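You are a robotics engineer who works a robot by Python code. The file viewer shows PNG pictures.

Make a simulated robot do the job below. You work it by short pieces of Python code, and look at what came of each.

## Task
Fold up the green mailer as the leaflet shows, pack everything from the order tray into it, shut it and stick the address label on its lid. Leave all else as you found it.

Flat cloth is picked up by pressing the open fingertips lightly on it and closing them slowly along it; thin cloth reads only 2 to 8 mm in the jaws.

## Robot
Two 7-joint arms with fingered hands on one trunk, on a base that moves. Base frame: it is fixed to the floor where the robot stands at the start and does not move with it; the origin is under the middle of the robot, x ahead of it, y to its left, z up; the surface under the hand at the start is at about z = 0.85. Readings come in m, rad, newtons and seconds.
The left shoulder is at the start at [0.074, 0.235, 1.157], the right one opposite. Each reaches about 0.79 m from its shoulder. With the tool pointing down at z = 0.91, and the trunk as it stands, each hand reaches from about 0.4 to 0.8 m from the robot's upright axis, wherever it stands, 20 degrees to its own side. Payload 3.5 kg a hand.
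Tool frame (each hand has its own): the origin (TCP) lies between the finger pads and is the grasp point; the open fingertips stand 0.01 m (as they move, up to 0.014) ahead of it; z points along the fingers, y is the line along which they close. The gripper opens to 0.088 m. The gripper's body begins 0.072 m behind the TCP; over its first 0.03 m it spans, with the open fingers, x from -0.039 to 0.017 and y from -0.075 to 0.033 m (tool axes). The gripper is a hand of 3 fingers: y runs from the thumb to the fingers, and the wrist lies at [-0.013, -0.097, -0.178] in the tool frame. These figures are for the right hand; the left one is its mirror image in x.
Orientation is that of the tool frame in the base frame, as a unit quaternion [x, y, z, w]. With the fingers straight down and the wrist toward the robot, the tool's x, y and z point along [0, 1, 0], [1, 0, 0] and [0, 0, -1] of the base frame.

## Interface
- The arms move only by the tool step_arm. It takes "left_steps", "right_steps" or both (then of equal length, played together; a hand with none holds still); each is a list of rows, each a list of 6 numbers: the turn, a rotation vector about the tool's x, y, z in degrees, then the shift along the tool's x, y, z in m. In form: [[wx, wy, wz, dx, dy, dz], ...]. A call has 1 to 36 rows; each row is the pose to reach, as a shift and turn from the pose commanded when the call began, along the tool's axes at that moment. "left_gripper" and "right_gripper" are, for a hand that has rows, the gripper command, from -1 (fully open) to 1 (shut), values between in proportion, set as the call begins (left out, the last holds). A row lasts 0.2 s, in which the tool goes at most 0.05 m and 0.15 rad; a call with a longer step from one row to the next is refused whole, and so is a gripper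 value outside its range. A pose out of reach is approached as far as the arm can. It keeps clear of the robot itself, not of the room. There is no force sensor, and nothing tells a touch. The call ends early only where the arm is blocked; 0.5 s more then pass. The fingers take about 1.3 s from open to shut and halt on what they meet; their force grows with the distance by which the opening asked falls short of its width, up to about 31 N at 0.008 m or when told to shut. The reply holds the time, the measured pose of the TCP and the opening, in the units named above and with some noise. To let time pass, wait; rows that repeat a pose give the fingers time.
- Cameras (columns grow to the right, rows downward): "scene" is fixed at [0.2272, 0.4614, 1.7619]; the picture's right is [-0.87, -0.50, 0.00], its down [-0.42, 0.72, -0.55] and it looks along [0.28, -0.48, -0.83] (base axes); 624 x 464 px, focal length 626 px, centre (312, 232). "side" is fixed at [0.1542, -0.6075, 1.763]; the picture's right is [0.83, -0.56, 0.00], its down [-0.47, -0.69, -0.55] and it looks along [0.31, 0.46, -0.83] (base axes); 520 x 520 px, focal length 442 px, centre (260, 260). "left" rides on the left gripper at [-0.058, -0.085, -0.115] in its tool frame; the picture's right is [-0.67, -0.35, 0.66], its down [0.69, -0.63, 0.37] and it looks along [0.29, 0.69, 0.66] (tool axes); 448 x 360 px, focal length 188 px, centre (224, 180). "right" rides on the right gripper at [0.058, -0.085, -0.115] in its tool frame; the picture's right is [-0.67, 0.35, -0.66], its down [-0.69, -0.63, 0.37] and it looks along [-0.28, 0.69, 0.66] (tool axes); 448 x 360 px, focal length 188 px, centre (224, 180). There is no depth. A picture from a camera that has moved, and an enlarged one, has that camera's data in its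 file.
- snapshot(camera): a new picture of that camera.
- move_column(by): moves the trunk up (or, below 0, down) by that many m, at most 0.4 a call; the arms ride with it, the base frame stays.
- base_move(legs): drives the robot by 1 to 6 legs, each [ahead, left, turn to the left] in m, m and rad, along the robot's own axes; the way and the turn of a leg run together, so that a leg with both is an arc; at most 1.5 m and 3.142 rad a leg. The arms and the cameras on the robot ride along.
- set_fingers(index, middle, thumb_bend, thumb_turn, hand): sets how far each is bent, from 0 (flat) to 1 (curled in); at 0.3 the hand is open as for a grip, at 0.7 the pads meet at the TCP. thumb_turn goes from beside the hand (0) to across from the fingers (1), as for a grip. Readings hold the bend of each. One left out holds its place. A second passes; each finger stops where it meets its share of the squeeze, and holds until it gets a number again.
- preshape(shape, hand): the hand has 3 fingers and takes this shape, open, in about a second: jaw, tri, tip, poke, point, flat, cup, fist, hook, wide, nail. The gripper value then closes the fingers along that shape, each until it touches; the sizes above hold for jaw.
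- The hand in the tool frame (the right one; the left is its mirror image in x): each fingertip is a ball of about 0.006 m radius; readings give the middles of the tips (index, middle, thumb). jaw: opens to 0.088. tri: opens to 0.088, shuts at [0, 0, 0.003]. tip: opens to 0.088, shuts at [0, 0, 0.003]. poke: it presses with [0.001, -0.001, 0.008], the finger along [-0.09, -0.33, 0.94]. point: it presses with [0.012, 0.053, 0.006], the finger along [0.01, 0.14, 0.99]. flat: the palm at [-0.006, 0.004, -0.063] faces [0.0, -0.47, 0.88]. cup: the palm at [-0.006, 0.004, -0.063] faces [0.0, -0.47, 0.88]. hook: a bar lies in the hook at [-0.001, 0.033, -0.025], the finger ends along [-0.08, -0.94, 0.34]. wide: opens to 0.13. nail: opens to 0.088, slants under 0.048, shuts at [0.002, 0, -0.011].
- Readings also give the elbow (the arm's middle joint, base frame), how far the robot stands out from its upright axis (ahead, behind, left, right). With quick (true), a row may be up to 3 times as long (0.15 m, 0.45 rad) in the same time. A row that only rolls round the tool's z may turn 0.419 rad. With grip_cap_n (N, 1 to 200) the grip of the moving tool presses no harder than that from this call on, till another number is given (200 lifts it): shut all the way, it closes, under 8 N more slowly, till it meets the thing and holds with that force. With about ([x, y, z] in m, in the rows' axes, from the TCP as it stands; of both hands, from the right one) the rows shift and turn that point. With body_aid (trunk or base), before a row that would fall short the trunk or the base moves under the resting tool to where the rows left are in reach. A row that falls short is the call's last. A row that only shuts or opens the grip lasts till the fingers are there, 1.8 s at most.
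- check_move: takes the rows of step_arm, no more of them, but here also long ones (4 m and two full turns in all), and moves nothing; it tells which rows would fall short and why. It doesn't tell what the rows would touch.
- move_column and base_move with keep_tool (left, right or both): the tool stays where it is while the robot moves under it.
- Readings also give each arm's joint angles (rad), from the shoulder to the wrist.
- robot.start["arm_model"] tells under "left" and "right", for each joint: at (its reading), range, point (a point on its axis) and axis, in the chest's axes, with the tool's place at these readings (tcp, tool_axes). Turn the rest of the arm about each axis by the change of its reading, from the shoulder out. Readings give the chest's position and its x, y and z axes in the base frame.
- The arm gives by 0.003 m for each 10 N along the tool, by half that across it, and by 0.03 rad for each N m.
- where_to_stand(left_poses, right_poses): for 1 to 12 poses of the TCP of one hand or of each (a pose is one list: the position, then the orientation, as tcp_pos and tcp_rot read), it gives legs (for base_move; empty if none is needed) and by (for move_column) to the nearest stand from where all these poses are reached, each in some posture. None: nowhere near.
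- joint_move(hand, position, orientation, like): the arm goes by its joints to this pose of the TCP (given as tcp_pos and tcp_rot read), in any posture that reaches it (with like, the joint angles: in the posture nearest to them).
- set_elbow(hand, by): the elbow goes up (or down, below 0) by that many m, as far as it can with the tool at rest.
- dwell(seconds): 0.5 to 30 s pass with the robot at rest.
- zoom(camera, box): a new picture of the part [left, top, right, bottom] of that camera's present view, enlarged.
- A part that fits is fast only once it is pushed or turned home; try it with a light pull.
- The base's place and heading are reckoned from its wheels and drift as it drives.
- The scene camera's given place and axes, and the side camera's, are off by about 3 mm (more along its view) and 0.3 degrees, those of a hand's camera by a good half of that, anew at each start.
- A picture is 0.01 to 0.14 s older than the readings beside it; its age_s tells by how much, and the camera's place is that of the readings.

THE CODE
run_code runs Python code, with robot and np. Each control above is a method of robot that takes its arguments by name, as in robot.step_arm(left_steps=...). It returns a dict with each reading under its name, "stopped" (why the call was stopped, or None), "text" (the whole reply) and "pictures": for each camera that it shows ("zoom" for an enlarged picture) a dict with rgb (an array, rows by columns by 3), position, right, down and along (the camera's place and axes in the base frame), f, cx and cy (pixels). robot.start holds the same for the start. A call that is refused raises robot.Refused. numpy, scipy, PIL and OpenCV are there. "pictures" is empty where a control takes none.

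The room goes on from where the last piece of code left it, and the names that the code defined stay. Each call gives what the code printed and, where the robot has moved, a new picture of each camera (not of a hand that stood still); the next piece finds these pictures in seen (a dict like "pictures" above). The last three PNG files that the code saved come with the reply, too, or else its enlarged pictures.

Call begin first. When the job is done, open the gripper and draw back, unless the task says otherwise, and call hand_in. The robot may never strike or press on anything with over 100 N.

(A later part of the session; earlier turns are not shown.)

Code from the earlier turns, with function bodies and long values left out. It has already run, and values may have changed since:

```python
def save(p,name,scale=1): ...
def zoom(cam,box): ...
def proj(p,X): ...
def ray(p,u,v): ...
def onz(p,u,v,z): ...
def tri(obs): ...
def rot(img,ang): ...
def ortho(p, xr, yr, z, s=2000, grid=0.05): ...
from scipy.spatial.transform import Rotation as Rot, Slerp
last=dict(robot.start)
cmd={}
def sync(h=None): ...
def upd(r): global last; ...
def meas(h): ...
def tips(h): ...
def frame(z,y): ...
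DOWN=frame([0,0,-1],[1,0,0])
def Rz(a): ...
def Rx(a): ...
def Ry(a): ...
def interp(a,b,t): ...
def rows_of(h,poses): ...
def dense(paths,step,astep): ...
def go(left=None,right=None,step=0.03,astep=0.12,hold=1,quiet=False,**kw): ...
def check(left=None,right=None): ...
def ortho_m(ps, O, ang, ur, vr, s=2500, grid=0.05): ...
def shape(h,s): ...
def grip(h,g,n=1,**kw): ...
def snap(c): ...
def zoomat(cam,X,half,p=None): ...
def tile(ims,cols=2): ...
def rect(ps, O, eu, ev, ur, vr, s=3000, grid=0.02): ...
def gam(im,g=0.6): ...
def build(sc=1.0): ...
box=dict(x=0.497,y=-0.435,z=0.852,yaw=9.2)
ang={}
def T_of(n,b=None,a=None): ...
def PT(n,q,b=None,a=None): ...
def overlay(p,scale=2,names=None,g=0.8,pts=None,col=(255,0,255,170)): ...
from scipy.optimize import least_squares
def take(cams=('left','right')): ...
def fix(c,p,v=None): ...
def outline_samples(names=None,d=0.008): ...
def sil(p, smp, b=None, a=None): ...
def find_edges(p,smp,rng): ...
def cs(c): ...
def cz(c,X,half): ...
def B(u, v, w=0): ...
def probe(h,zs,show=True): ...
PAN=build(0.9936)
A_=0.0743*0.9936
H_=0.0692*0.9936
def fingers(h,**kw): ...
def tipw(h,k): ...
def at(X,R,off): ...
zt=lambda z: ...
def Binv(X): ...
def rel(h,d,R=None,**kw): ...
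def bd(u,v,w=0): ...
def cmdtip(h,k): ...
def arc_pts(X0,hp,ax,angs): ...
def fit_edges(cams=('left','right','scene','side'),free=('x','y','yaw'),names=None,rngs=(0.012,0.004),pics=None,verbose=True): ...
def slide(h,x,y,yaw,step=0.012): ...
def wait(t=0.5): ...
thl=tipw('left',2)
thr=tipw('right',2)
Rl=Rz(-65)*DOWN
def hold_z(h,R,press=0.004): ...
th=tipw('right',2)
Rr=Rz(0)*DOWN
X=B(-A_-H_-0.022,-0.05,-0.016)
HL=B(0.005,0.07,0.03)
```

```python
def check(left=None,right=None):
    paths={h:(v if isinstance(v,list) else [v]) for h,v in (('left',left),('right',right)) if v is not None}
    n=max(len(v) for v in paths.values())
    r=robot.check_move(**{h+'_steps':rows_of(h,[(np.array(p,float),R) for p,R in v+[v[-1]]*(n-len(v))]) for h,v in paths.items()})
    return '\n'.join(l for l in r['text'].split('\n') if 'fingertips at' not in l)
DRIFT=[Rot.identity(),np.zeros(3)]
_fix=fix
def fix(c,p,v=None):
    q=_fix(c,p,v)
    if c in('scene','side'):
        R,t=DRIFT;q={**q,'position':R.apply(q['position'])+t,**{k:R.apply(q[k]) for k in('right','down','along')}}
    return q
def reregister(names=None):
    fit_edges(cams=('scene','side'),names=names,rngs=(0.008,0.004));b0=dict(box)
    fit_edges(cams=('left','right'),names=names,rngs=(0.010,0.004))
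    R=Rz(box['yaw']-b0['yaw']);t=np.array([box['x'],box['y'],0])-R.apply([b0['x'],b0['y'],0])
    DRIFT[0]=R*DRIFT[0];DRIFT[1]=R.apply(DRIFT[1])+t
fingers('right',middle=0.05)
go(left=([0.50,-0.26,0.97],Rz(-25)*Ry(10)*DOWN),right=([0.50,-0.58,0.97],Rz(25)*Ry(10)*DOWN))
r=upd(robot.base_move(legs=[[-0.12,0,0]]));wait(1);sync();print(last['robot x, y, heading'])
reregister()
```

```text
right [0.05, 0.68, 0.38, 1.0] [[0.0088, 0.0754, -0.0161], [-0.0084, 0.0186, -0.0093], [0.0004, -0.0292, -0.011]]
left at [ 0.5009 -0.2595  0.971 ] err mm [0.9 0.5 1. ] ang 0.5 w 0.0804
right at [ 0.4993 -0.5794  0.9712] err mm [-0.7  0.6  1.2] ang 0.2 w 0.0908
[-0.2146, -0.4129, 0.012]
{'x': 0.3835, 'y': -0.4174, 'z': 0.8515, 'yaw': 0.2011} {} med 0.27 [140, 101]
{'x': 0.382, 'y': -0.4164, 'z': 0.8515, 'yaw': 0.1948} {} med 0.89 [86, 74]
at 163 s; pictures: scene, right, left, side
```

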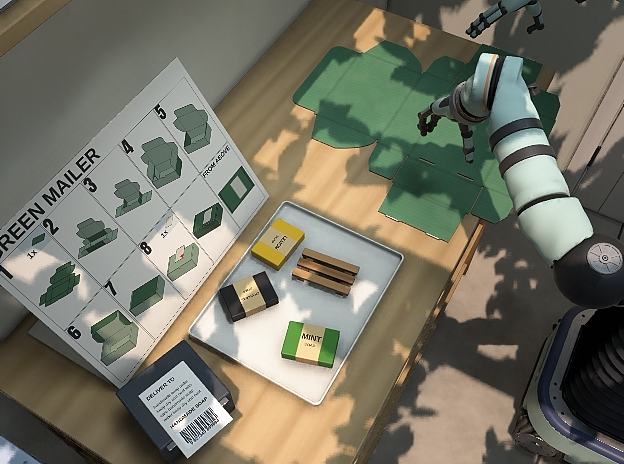

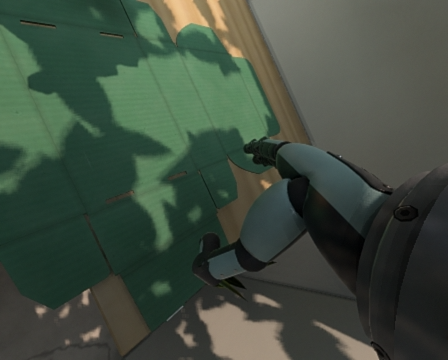

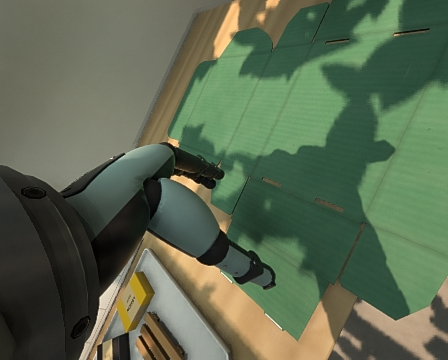

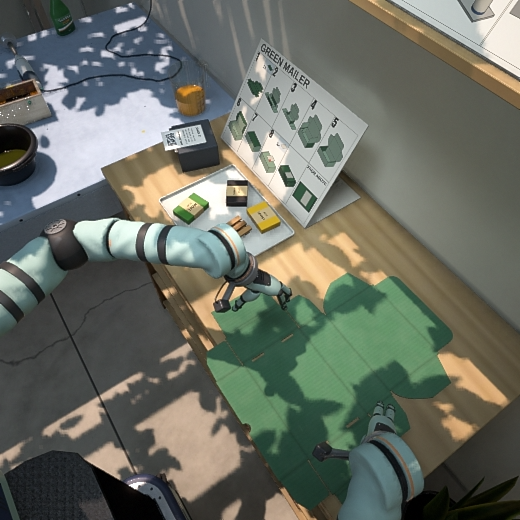

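```python
shape('left','jaw')
th=tipw('right',2);print(last['right_fingertips'])
Rr=Rz(10)*Ry(-20)*DOWN
X=B(-A_-H_-0.022,-0.05,-0.013)
HL=B(0.005,0.07,0.03)
print(check(left=(HL,Rl),right=[at(X+[0,0,0.08],Rr,th),at(X,Rr,th)]))
go(left=(HL,Rl),right=at(X+[0,0,0.08],Rr,th))
go(left=([HL[0],HL[1],hold_z('left',Rl,0.005)],Rl),right=at(X,Rr,th),step=0.015)
print(Binv(tips('right')),Binv(tips('left')))
go(right=at(B(-A_-H_+0.012,-0.05,-0.011),Rr,th),step=0.01)
print(Binv(tips('right')))
```

```text
left jaw [0.3, 0.3, 0.35, 0.97] [[-0.0049, 0.0493, 0.0021], [0.0087, 0.0507, 0.0036], [-0.0003, -0.0497, 0.0011]] 0.0804
[[0.0088, 0.0754, -0.0161], [-0.009, 0.0839, -0.0109], [0.0004, -0.0292, -0.011]]
every row is in reach
left at [ 0.3858 -0.3453  0.8804] err mm [-1.   1.1 -1.1] ang 0.3 w 0.0804
right at [ 0.2465 -0.4608  0.9177] err mm [-1.9  1.1 -0.4] ang 0.2 w 0.0908
left at [ 0.3846 -0.3473  0.8614] err mm [-2.2 -0.9  3.8] ang 1.1 w 0.0803
right at [ 0.2475 -0.4615  0.8386] err mm [-0.9  0.4  0.5] ang 0.2 w 0.0908
[[-0.0717 -0.0246  0.0279]
 [-0.059  -0.0405  0.0259]
 [-0.1655 -0.0496 -0.0125]] [[ 0.0191  0.0223  0.0087]
 [ 0.0321  0.0267  0.0072]
 [-0.0183  0.114   0.0079]]
right at [ 0.2814 -0.4609  0.841 ] err mm [-1.   0.9  0.9] ang 0.3 w 0.0907
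[[-0.0378 -0.0241  0.0302]
 [-0.0251 -0.04    0.0282]
 [-0.1316 -0.0491 -0.01  ]]
at 173 s; pictures: scene, right, left, side
```

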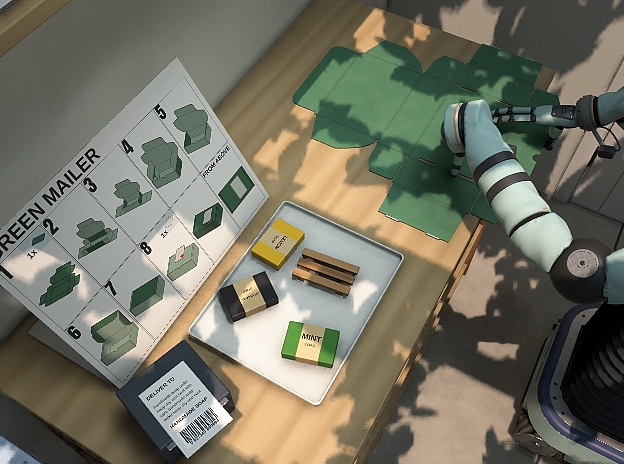

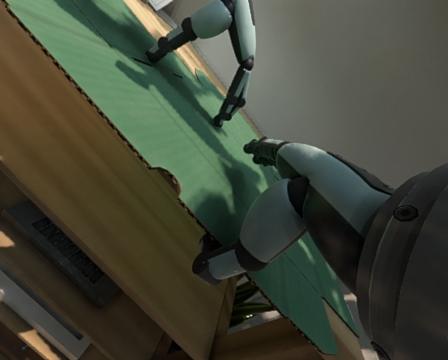

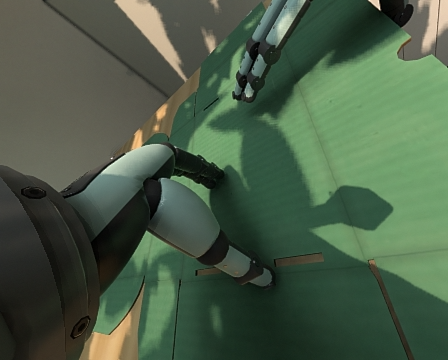

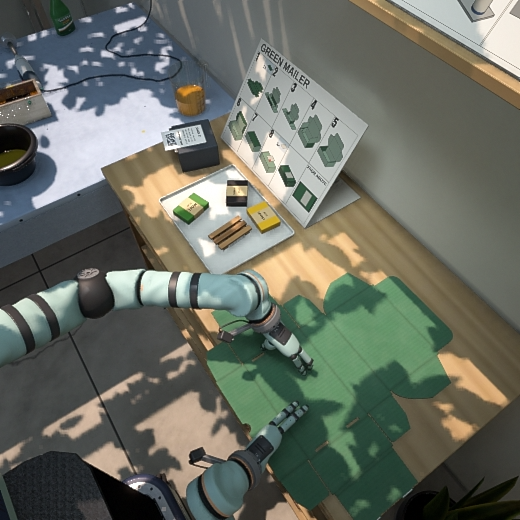

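```python
def PTa(n,q,**a): return PT(n,q,None,{**ang,**a})
def fpath(angs):
    return [at(PTa('front',[-A_-0.054,-0.05,-0.008],front=a),Rz(np.interp(a,[0,60],[10,0]))*Ry(np.interp(a,[0,80],[-20,0]))*DOWN,th) for a in angs]
go(right=fpath(range(0,61,6)),step=0.01)
ang['front']=60
save(tile([overlay(cs('left'),2),overlay(cs('right'),2)]),'a.png')
```

```text
right at [ 0.3037 -0.4674  0.8862] err mm [-0.8 -0.2  0.3] ang 0.4 w 0.0927
at 179 s; pictures: scene, right, side, a.png
```

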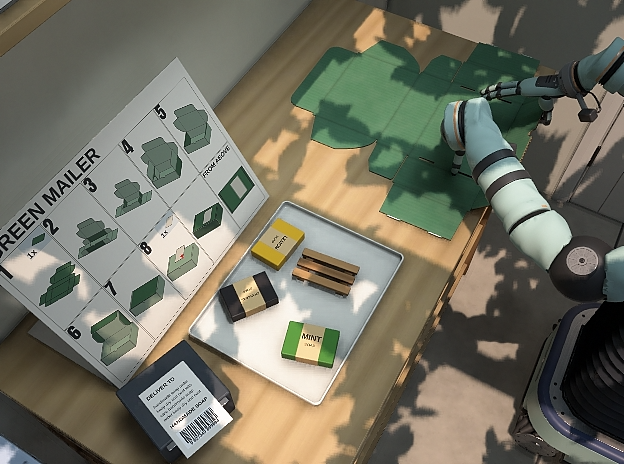

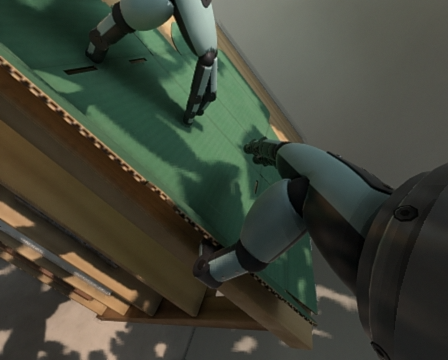

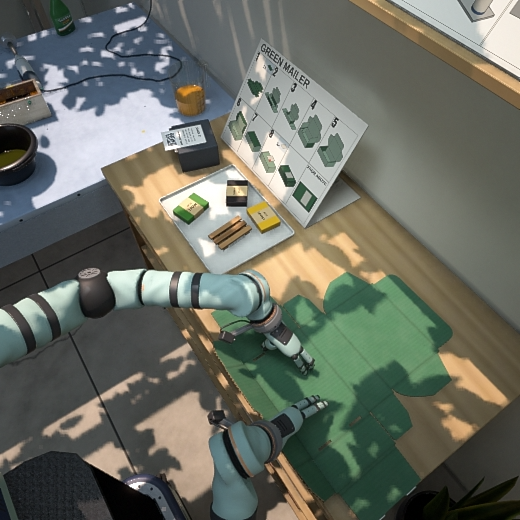

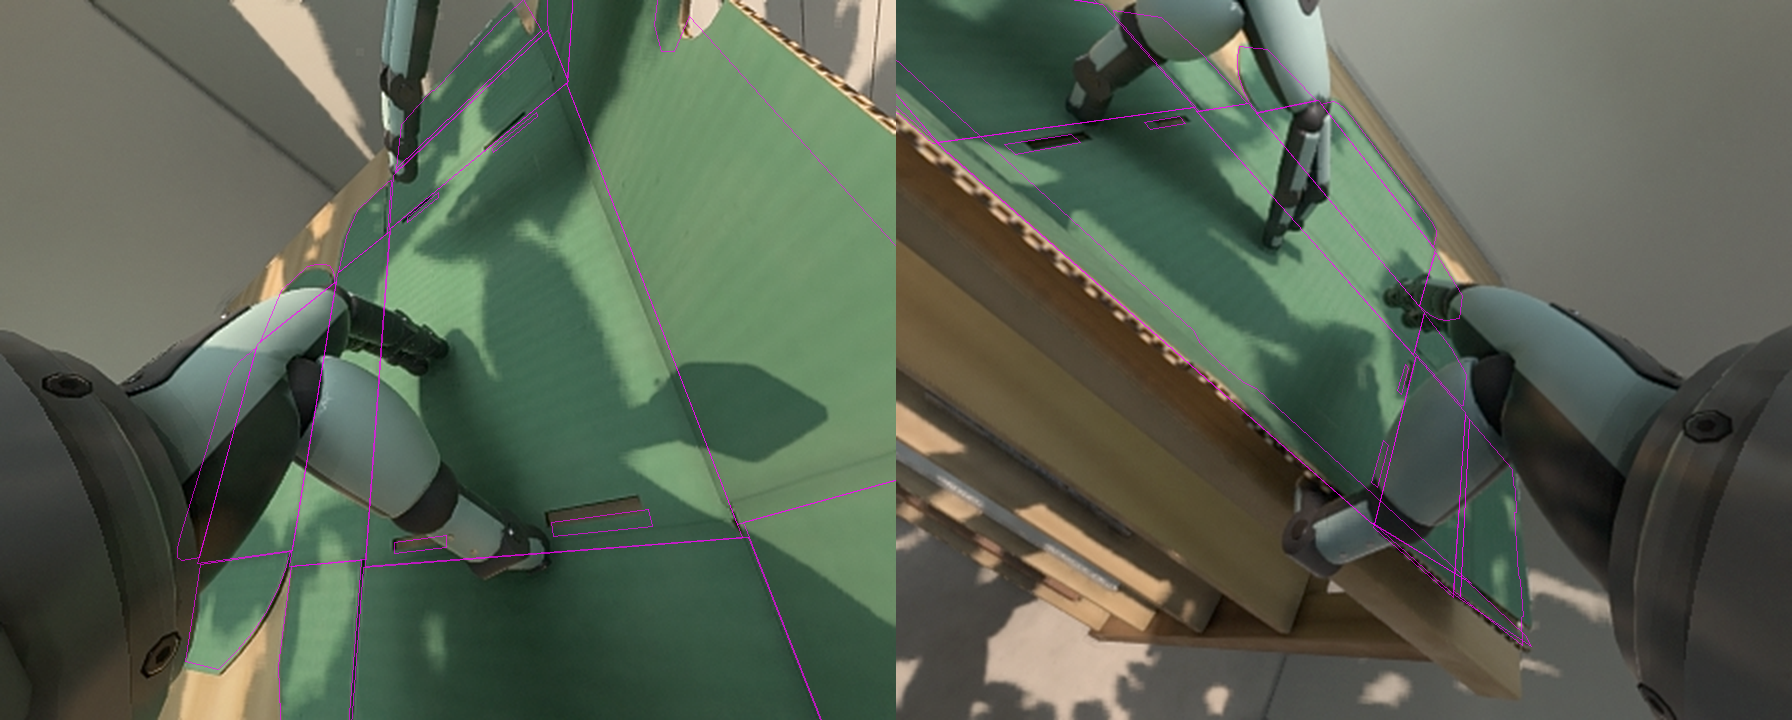

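```python
rel('left',[0,0,-0.002])
go(right=fpath(range(60,106,5)),step=0.01)
ang['front']=105
a=overlay(cs('left'),2);b=overlay(cs('right'),2)
print(Binv(tips('right')),Binv(tips('left')))
go(right=fpath(range(105,49,-5)),step=0.015);wait(1)
ang['front']=70
pl=cs('left');pr=cs('right')
save(tile([a,b,overlay(pl,2),overlay(pr,2)]),'a.png')
```

```text
left at [ 0.3851 -0.3479  0.8626] err mm [-1.7 -1.5  7. ] ang 1.2 w 0.0786
right at [ 0.3421 -0.467   0.8966] err mm [-1.7  0.   1.9] ang 0.2 w 0.0926
[[ 0.0353 -0.0417  0.0614]
 [ 0.0438 -0.0595  0.0562]
 [-0.0698 -0.0513  0.0563]] [[ 0.0208  0.0223  0.0089]
 [ 0.0343  0.0273  0.0076]
 [-0.0152  0.109   0.0072]]
right at [ 0.2969 -0.4659  0.8812] err mm [-1.   0.4  0.6] ang 0.2 w 0.0907
at 192 s; pictures: scene, right, side, a.png
```

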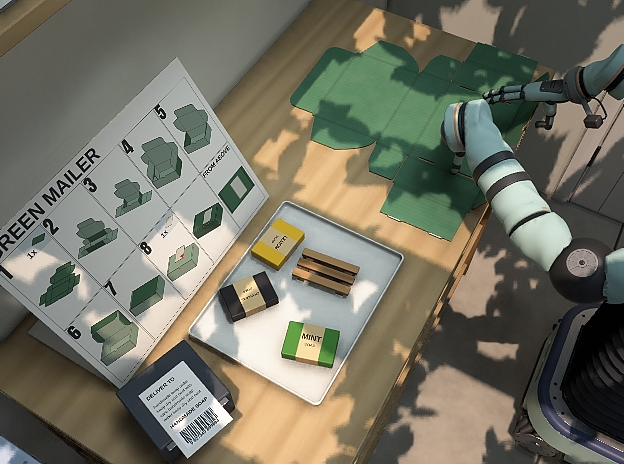

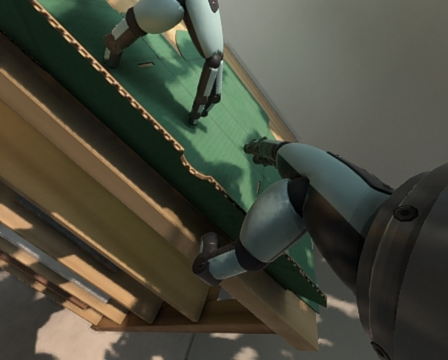

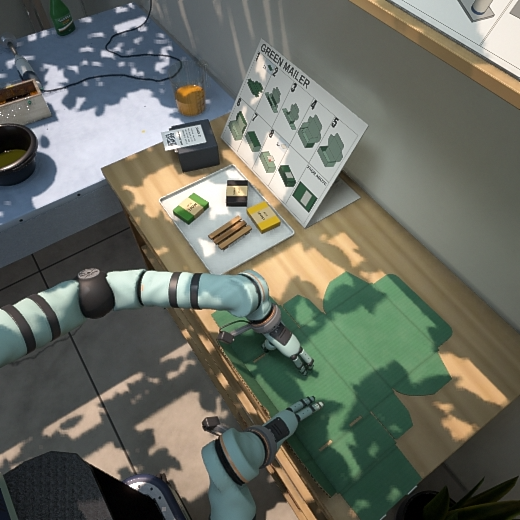

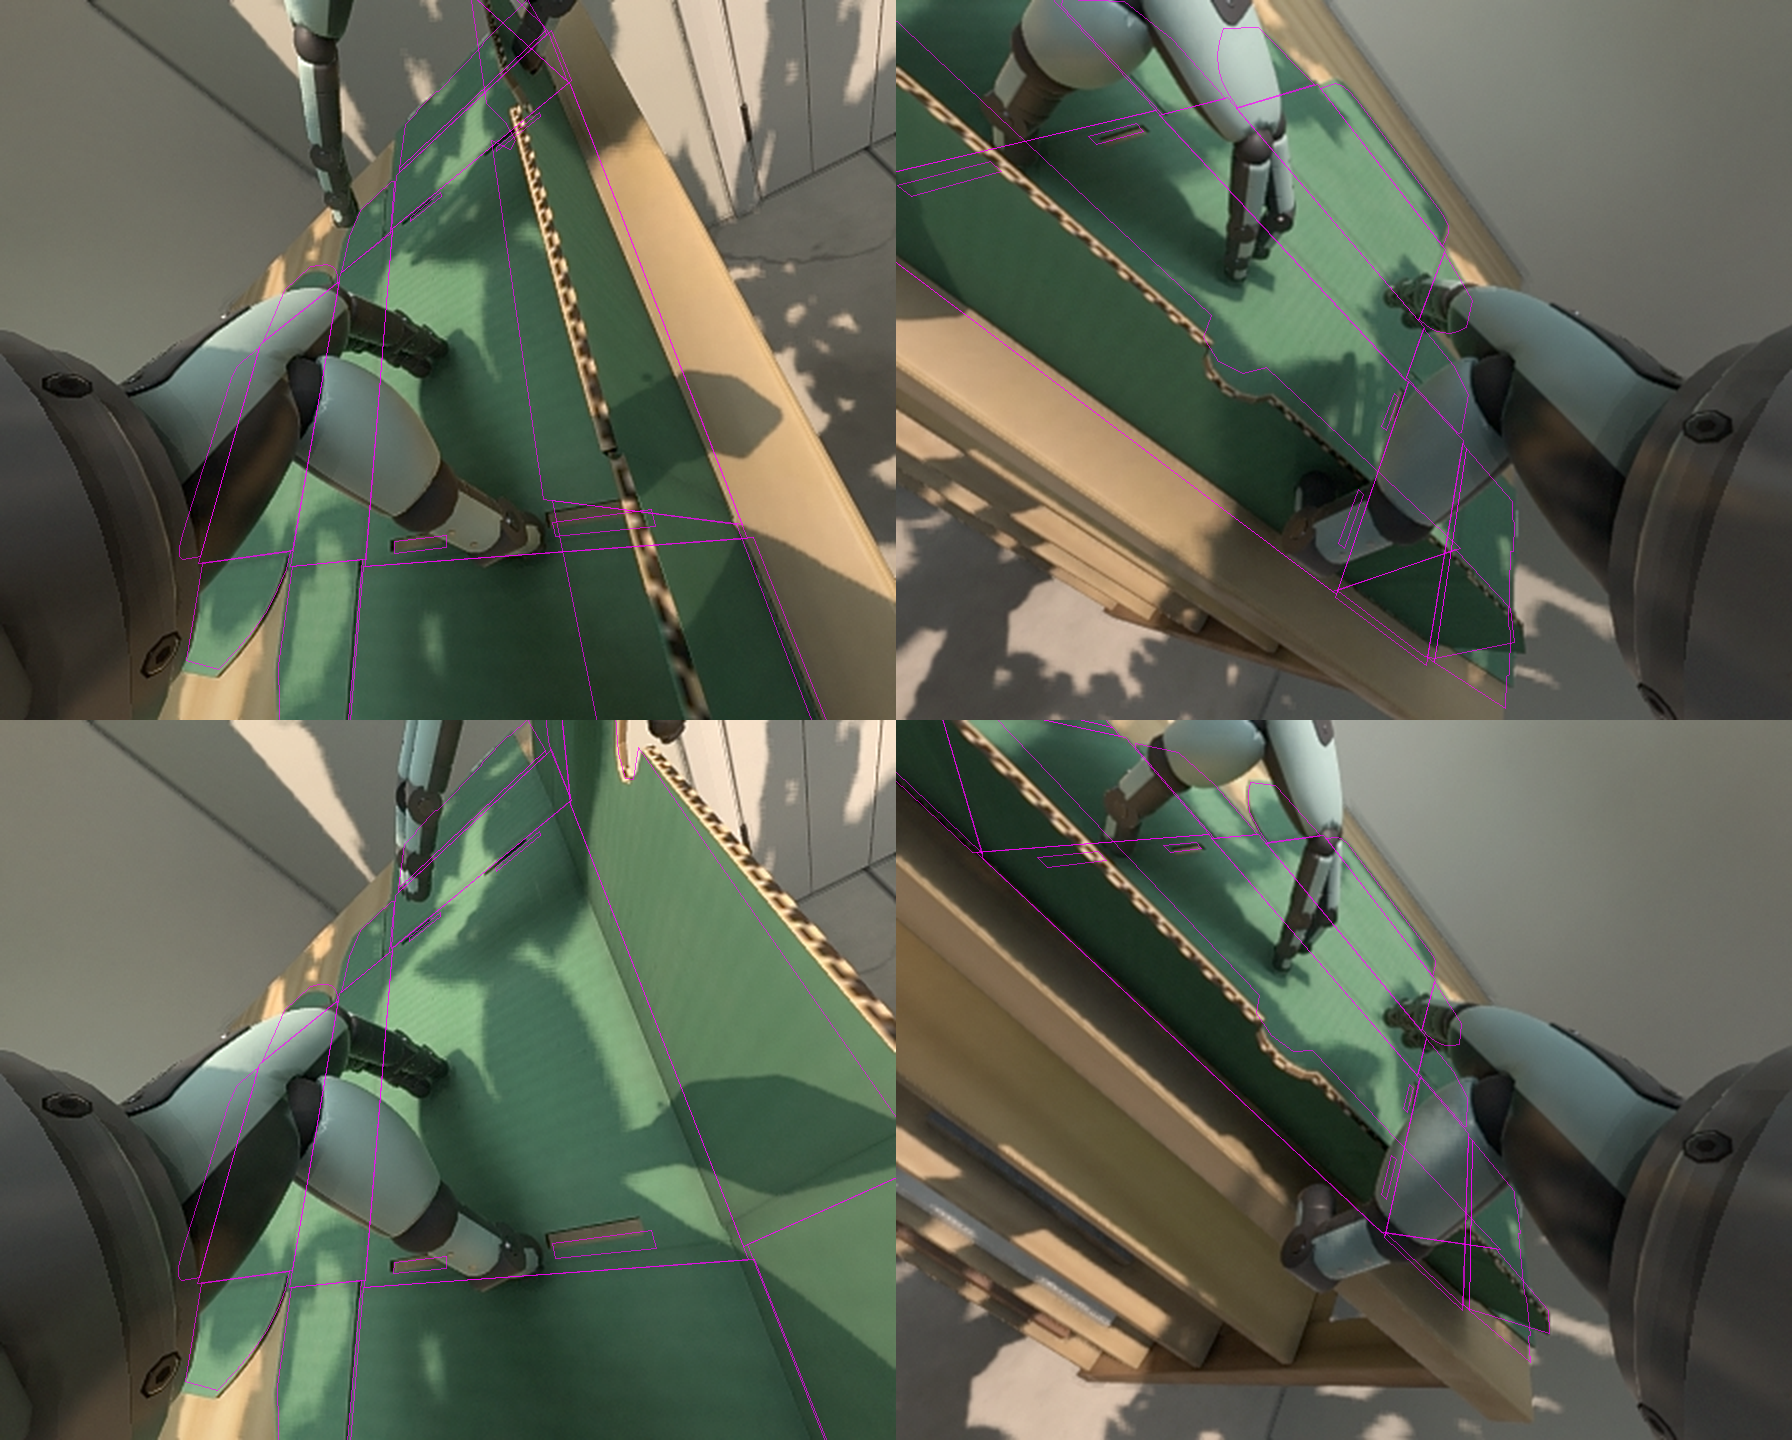

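```python
FLAT=[n for n in PAN if n not in('front','feL','feR')]
pics=fit_edges(names=FLAT,rngs=(0.01,0.004))
def fit_pts(obs,free,prior=None):
    # obs: (pic,u,v,panel,q) or (pic,u,v,panel,q1,q2) for a point on a line
    def unpack(x):
        b=dict(box);a=dict(ang)
        for k,v in zip(free,x): (b if k in ('x','y','z','yaw','pitch','roll') else a)[k]=float(v)
        return b,a
    def rs(x):
        b,a=unpack(x);out=[]
        for o in obs:
            p,u,v,n=o[:4];X=PT(n,o[4],b,a);dep=(X-p['position'])@p['along'];k=dep/p['f']*1000
            if len(o)==5: out+=list((proj(p,X)-[u,v])*k)
            else:
                X2=PT(n,o[5],b,a);o_,d=ray(p,u,v);nn=np.cross(d,X2-X);nn/=np.linalg.norm(nn);out.append((X-o_)@nn*1000)
        return np.array(out)
    x0=np.array([box.get(k,ang.get(k,0)) for k in free],float)
    o=least_squares(rs,x0,x_scale=[0.001 if k in 'xyz' else 0.5 for k in free])
    b,a=unpack(o.x);box.update(b);ang.update(a)
    print({k:round(float(v),4) for k,v in box.items()},{k:round(v,1) for k,v in ang.items()},'res mm',np.round(o.fun,1))
FT=((-A_-H_,0.1),(-A_-H_,-0.1))
fit_pts([(pl,780/2,(890-720)/2,'front',*FT),(pl,880/2,(1010-720)/2,'front',*FT),(pr,(1100-896)/2,(862-720)/2,'front',*FT),(pr,(1200-896)/2,(965-720)/2,'front',*FT)],['front'])
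save(tile([overlay(pl,2),overlay(pr,2)]),'a.png')
```

```text
{'x': 0.3857, 'y': -0.4185, 'z': 0.8515, 'yaw': 1.6993} {'front': 70} med 0.30 [37, 43, 119, 92]
{'x': 0.3857, 'y': -0.4185, 'z': 0.8515, 'yaw': 1.6993} {'front': 63.5} res mm [ 0.7  1.  -0.4 -1. ]
at 195 s; pictures: a.png
```

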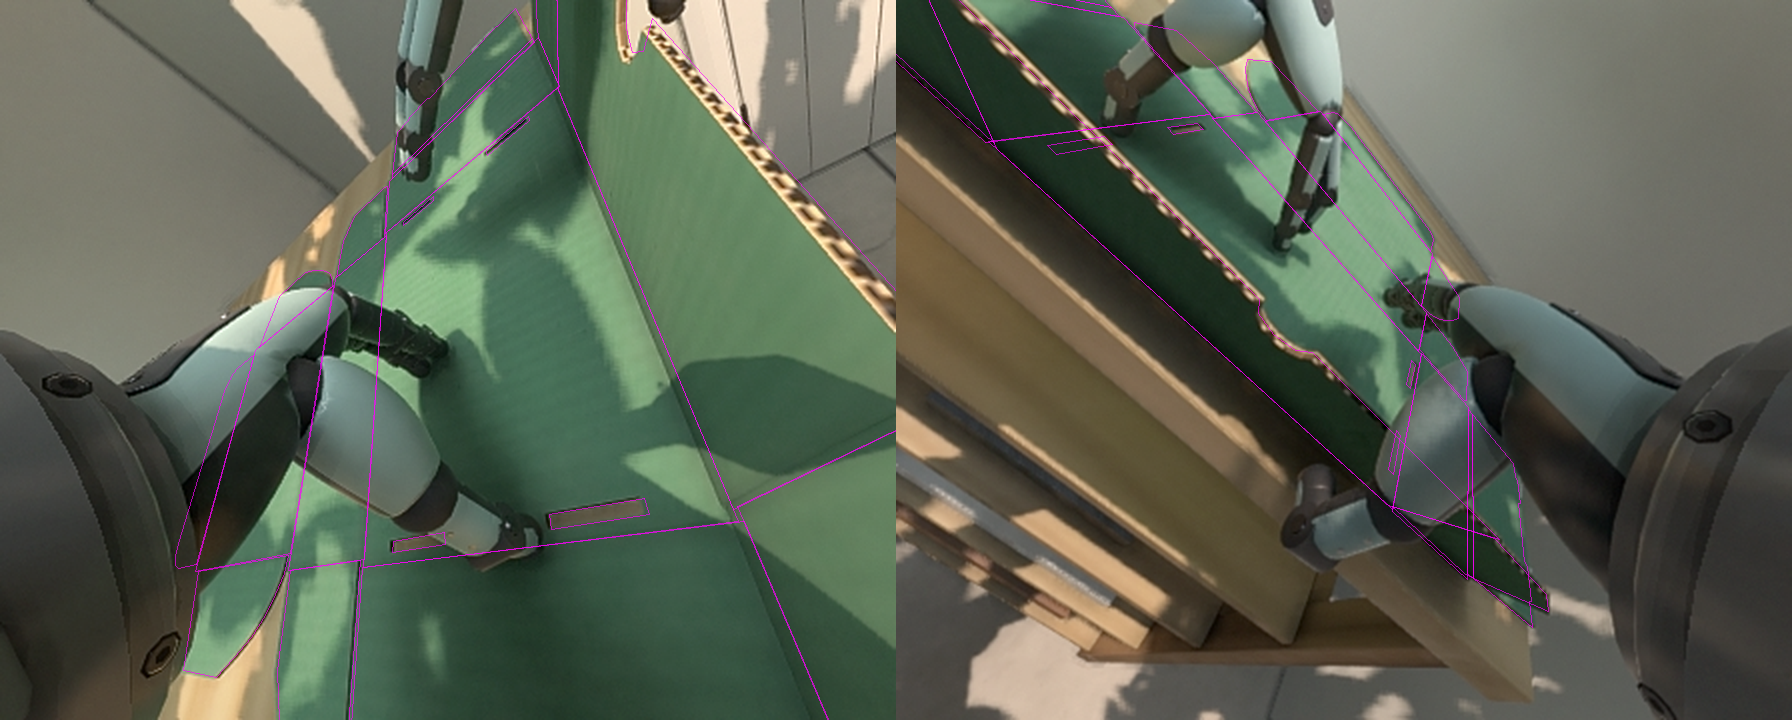

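```python
go(right=fpath(range(55,131,5)),step=0.012);wait(1.5)
ang['front']=125
pl0=cs('left');pr0=cs('right');a=overlay(pl0,2);b=overlay(pr0,2)
print(Binv(tips('right')),Binv(tips('left')))
go(right=fpath(range(130,69,-5)),step=0.015);wait(1)
ang['front']=90
pics=fit_edges(names=FLAT,rngs=(0.01,0.004))
pl=cs('left');pr=cs('right')
save(tile([a,b,overlay(pl,2),overlay(pr,2)]),'a.png')
```

```text
right at [ 0.3701 -0.4708  0.8888] err mm [-1.1 -0.6  1.8] ang 0.3 w 0.0927
[[ 0.0588 -0.0452  0.0533]
 [ 0.0668 -0.0633  0.0482]
 [-0.0477 -0.0496  0.0472]] [[ 0.0178  0.0238  0.0086]
 [ 0.0315  0.0284  0.0072]
 [-0.018   0.1181  0.0086]]
right at [ 0.317  -0.4727  0.8913] err mm [-0.1 -0.9  1.5] ang 0.4 w 0.0907
{'x': 0.3862, 'y': -0.4188, 'z': 0.8515, 'yaw': 1.9818} {'front': 90} med 0.29 [40, 44, 116, 98]
at 212 s; pictures: scene, right, side, a.png
```

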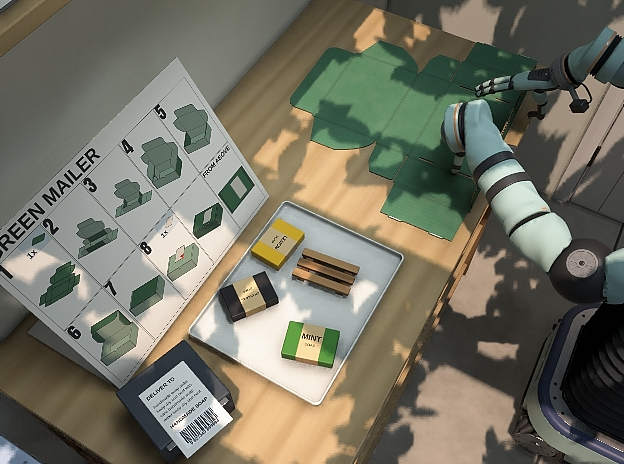

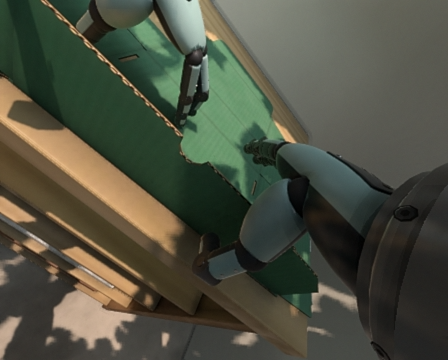

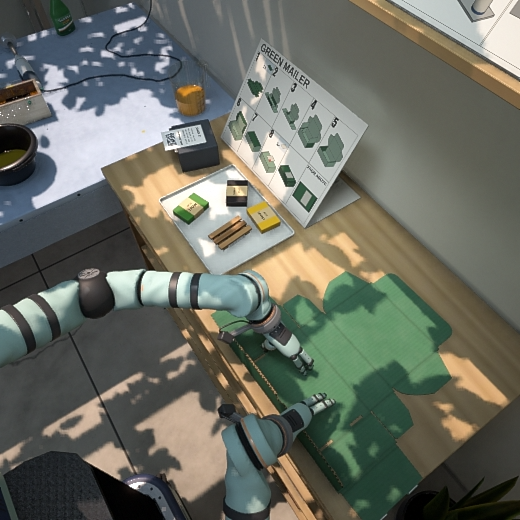

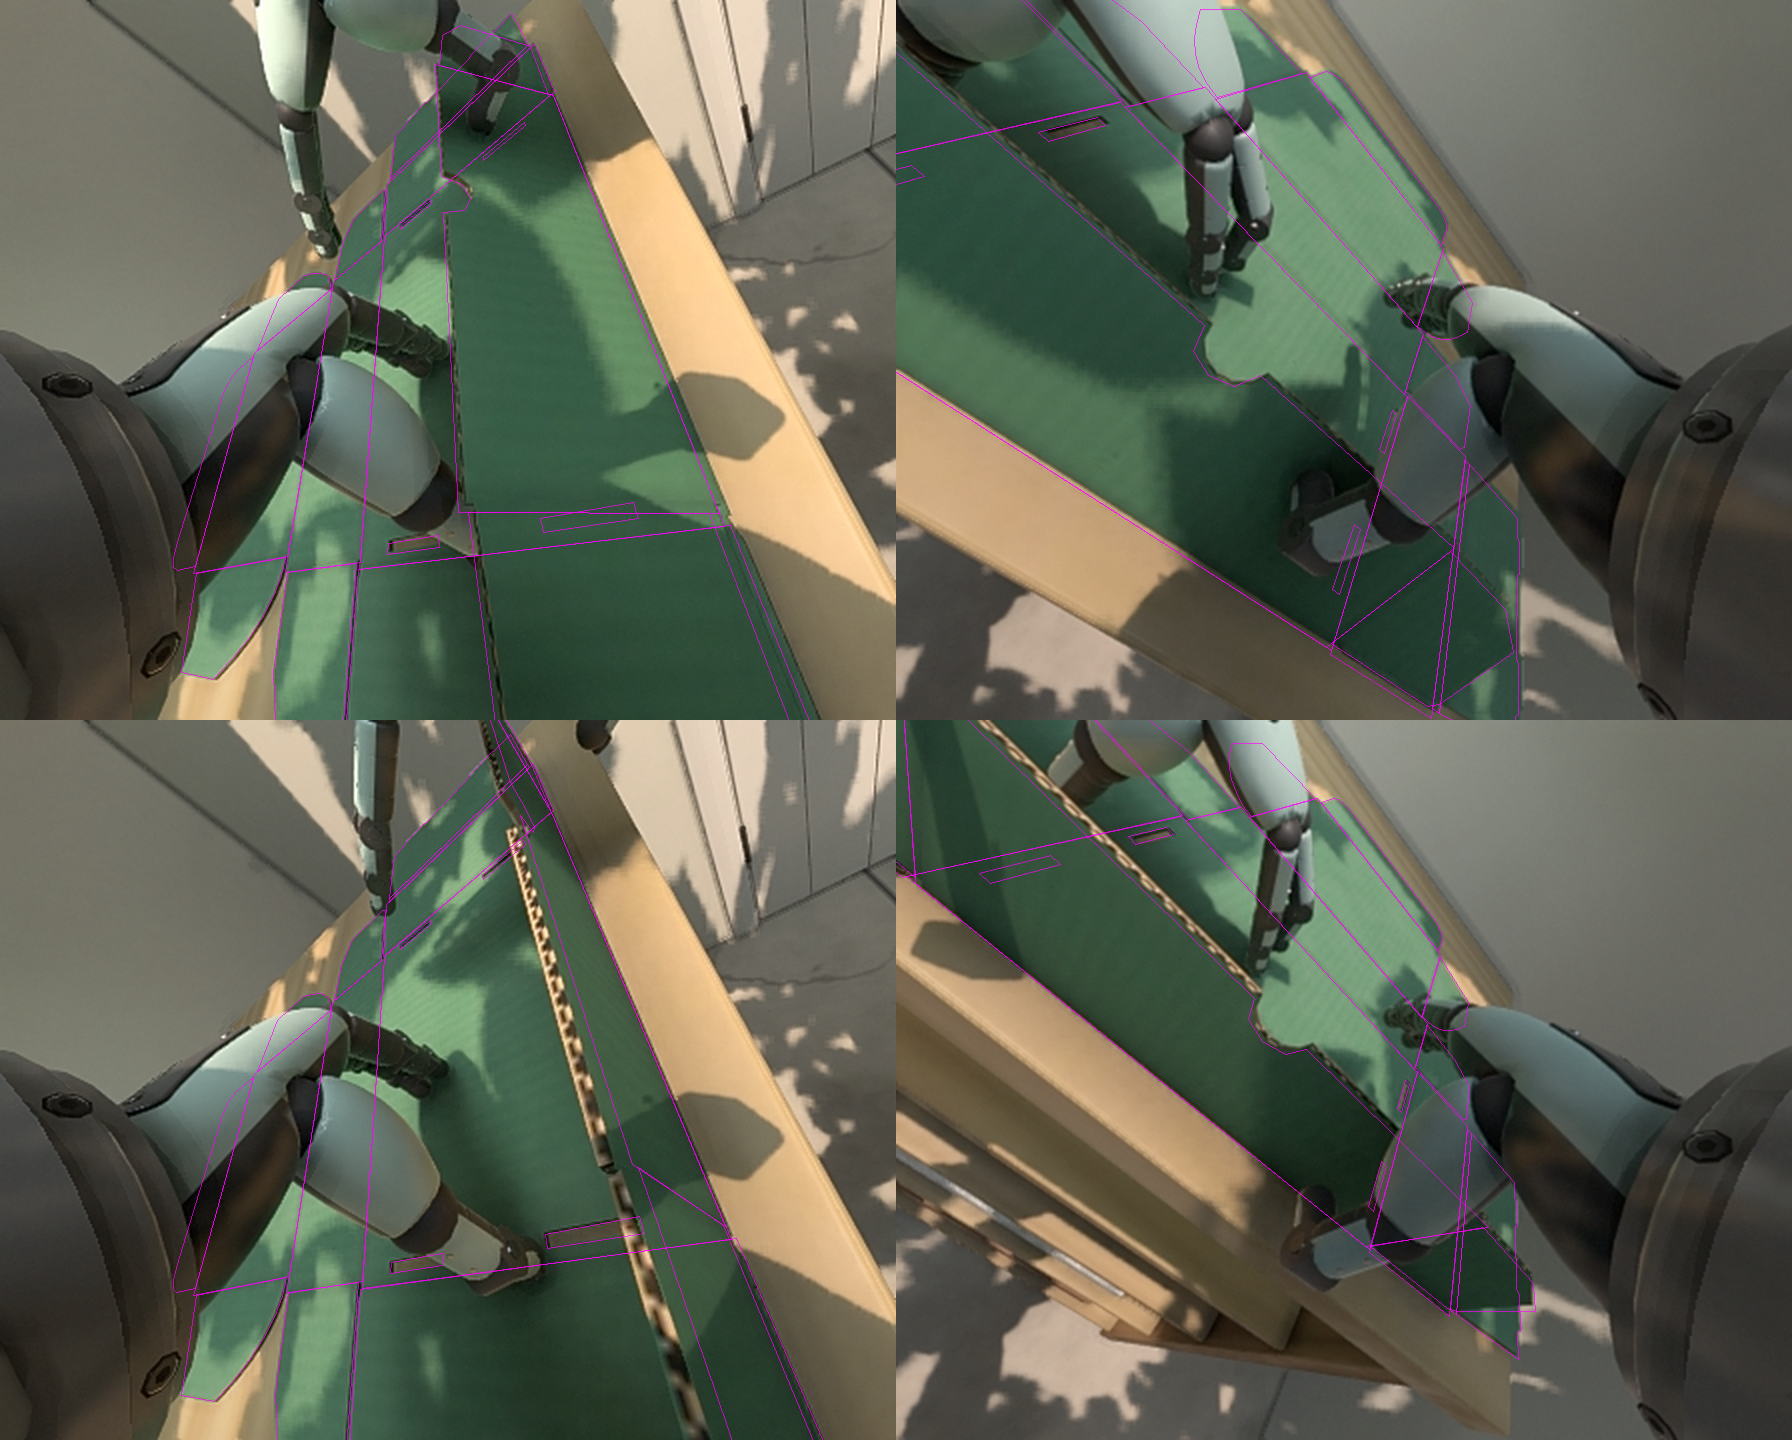

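```python
fit_pts([(pl,560/2,(990-720)/2,'front',*FT),(pl,595/2,(1130-720)/2,'front',*FT),(pr,(1100-896)/2,(830-720)/2,'front',*FT),(pr,(1200-896)/2,(935-720)/2,'front',*FT)],['front'])
def align(a1,a2,b1,b2):
    def F(p,q):
        p=np.array(p,float);p/=np.linalg.norm(p);q=np.array(q,float);q-=p*(q@p);q/=np.linalg.norm(q);return np.stack([p,q,np.cross(p,q)],1)
    return Rot.from_matrix(F(b1,b2)@F(a1,a2).T)
dT=np.array([0,0.77,0.64]);nT=np.array([0,-0.64,0.77]);ftip=np.array([0.0,0.080,-0.014])
def spat(psi,slope,roll,up=1):
    e=Rz(psi).apply([np.cos(np.radians(slope)),0,-np.sin(np.radians(slope))])
    return Ry(-roll)*align(dT,nT,e,[0,0,up])
def pl_(p): return [float(x) for x in p[0]]+[float(x) for x in p[1].as_quat()]
bx=dict(box,x=0.325,yaw=0)
for up in (1,-1):
    P=[at(PT('lid',[0.22,-0.09,-0.008],bx,dict(back=a,lid=l)),spat(85,s,r,up),ftip) for a,l,s,r in [(10,0,20,0),(45,10,10,40),(90,12,5,90),(122,12,0,120)]]
    Lp=[(np.array([0.251,-0.38,0.89]),Rz(-10)*DOWN),(np.array([0.39,-0.35,0.86]),Rz(-65)*DOWN)]
    print(up,robot.where_to_stand(right_poses=[pl_(p) for p in P],left_poses=[pl_(p) for p in Lp])['text'])
    print(check(right=[([0.45,-0.62,1.0],cmd['right'][1])]+P))
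```

```text
{'x': 0.3862, 'y': -0.4188, 'z': 0.8515, 'yaw': 1.9818} {'front': 93.0} res mm [-0.6  0.1  1.  -0.1]
1 legs: [[0.075, -0.075, 0.0]]
by: -0.2
right hand would fall short: row 2, 3, 4 (row 2: the arm is stretched; short by 0.093 m and 1.693 rad; another posture of the arm reaches the last pose; with body_aid the robot looks for a place from which the rows are in reach)
-1 legs: [[0.225, 0.0, 0.0], [0.0, 0.0, 0.262]]
by: 0.0
right hand would fall short: row 2, 3, 4 (row 2: the arm is stretched; short by 0.077 m and 0.576 rad; another posture of the arm reaches the last pose; with body_aid the robot looks for a place from which the rows are in reach)
at 216 s; pictures: scene, side
```

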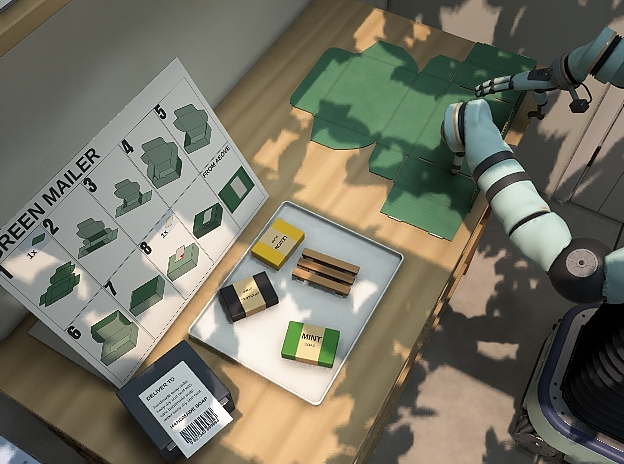

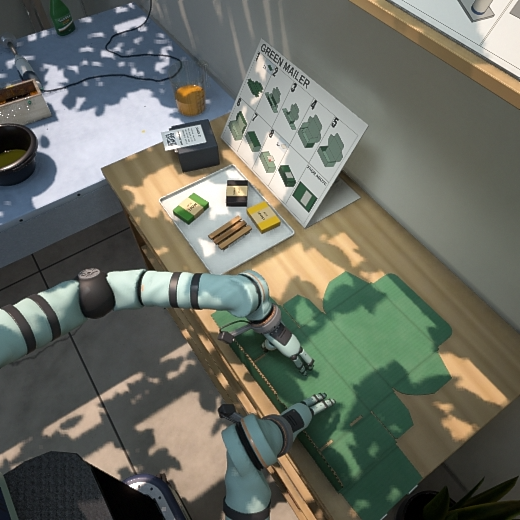

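```python
go(right=[(cmd['right'][0]+[-0.01,0,0.06],None),([0.40,-0.56,1.0],Rz(15)*DOWN)],left=[(cmd['left'][0]+[0,0,0.03],None),(cmd['left'][0]+[0,0.03,0.12],Rz(-30)*DOWN)])
shape('right','hook');shape('left','jaw');wait(1);print(last['right_fingertips'])
hk=np.array(last['right_fingertips'])[:2].mean(0)
bx=dict(box,x=0.322,yaw=0);TE=0.3491
P=[at(PT('tuck',[TE-0.012,0.0,-0.008],bx,dict(back=a,lid=l)),Rz(15)*Ry(p)*DOWN,hk) for a,l,p in [(4,0,15),(45,20,0),(90,24,0)]]
Lp=[(np.array([0.245,-0.36,0.88]),Rz(-5)*DOWN),(np.array([0.39,-0.35,0.86]),Rz(-65)*DOWN)]
print(robot.where_to_stand(right_poses=[pl_(p) for p in P],left_poses=[pl_(p) for p in Lp])['text'])
print(check(right=P));print(check(left=Lp))
z=cz('left',meas('right')[0]+[0,0,0.03],45);p,R=meas('right');M=R.as_matrix()
save(gam(rect(z,p,M[:,1],-M[:,2],(-0.08,0.08),(-0.02,0.12),4000)),'a.png')
print(last['trunk travel left (down, up)'],last['chest position'])
```

```text
left at [ 0.3864 -0.3162  0.9752] err mm [-0.4  0.2 -0.4] ang 0.3 w 0.0819
right at [ 0.3988 -0.5575  0.9996] err mm [-1.2  2.5 -0.4] ang 0.2 w 0.0906
right hook [0.57, 0.48, 0.76, 0.13] [[0.0075, 0.029, -0.0128], [-0.0092, 0.0343, -0.0065], [0.0408, 0.0416, -0.036]] 0.04
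left jaw [0.3, 0.3, 0.33, 0.97] [[-0.0049, 0.0493, 0.0021], [0.0098, 0.0507, 0.0043], [0.0003, -0.0506, 0.0007]] 0.0819
[[0.0069, 0.0285, -0.013], [-0.0088, 0.0308, -0.0092], [0.0417, 0.0409, -0.0354]]
legs: [[0.15, -0.075, 0.0], [0.0, 0.0, 0.524]]
by: -0.1
right hand would fall short: row 1, 2 (row 1: the arm is stretched; short by 0.157 m and 0.122 rad; another posture of the arm reaches the last pose; with body_aid the robot looks for a place from which the rows are in reach)
every row is in reach
[-0.225, 0.229] [-0.1983, -0.4078, 1.1491]
at 224 s; pictures: scene, right, left, side, a.png
```

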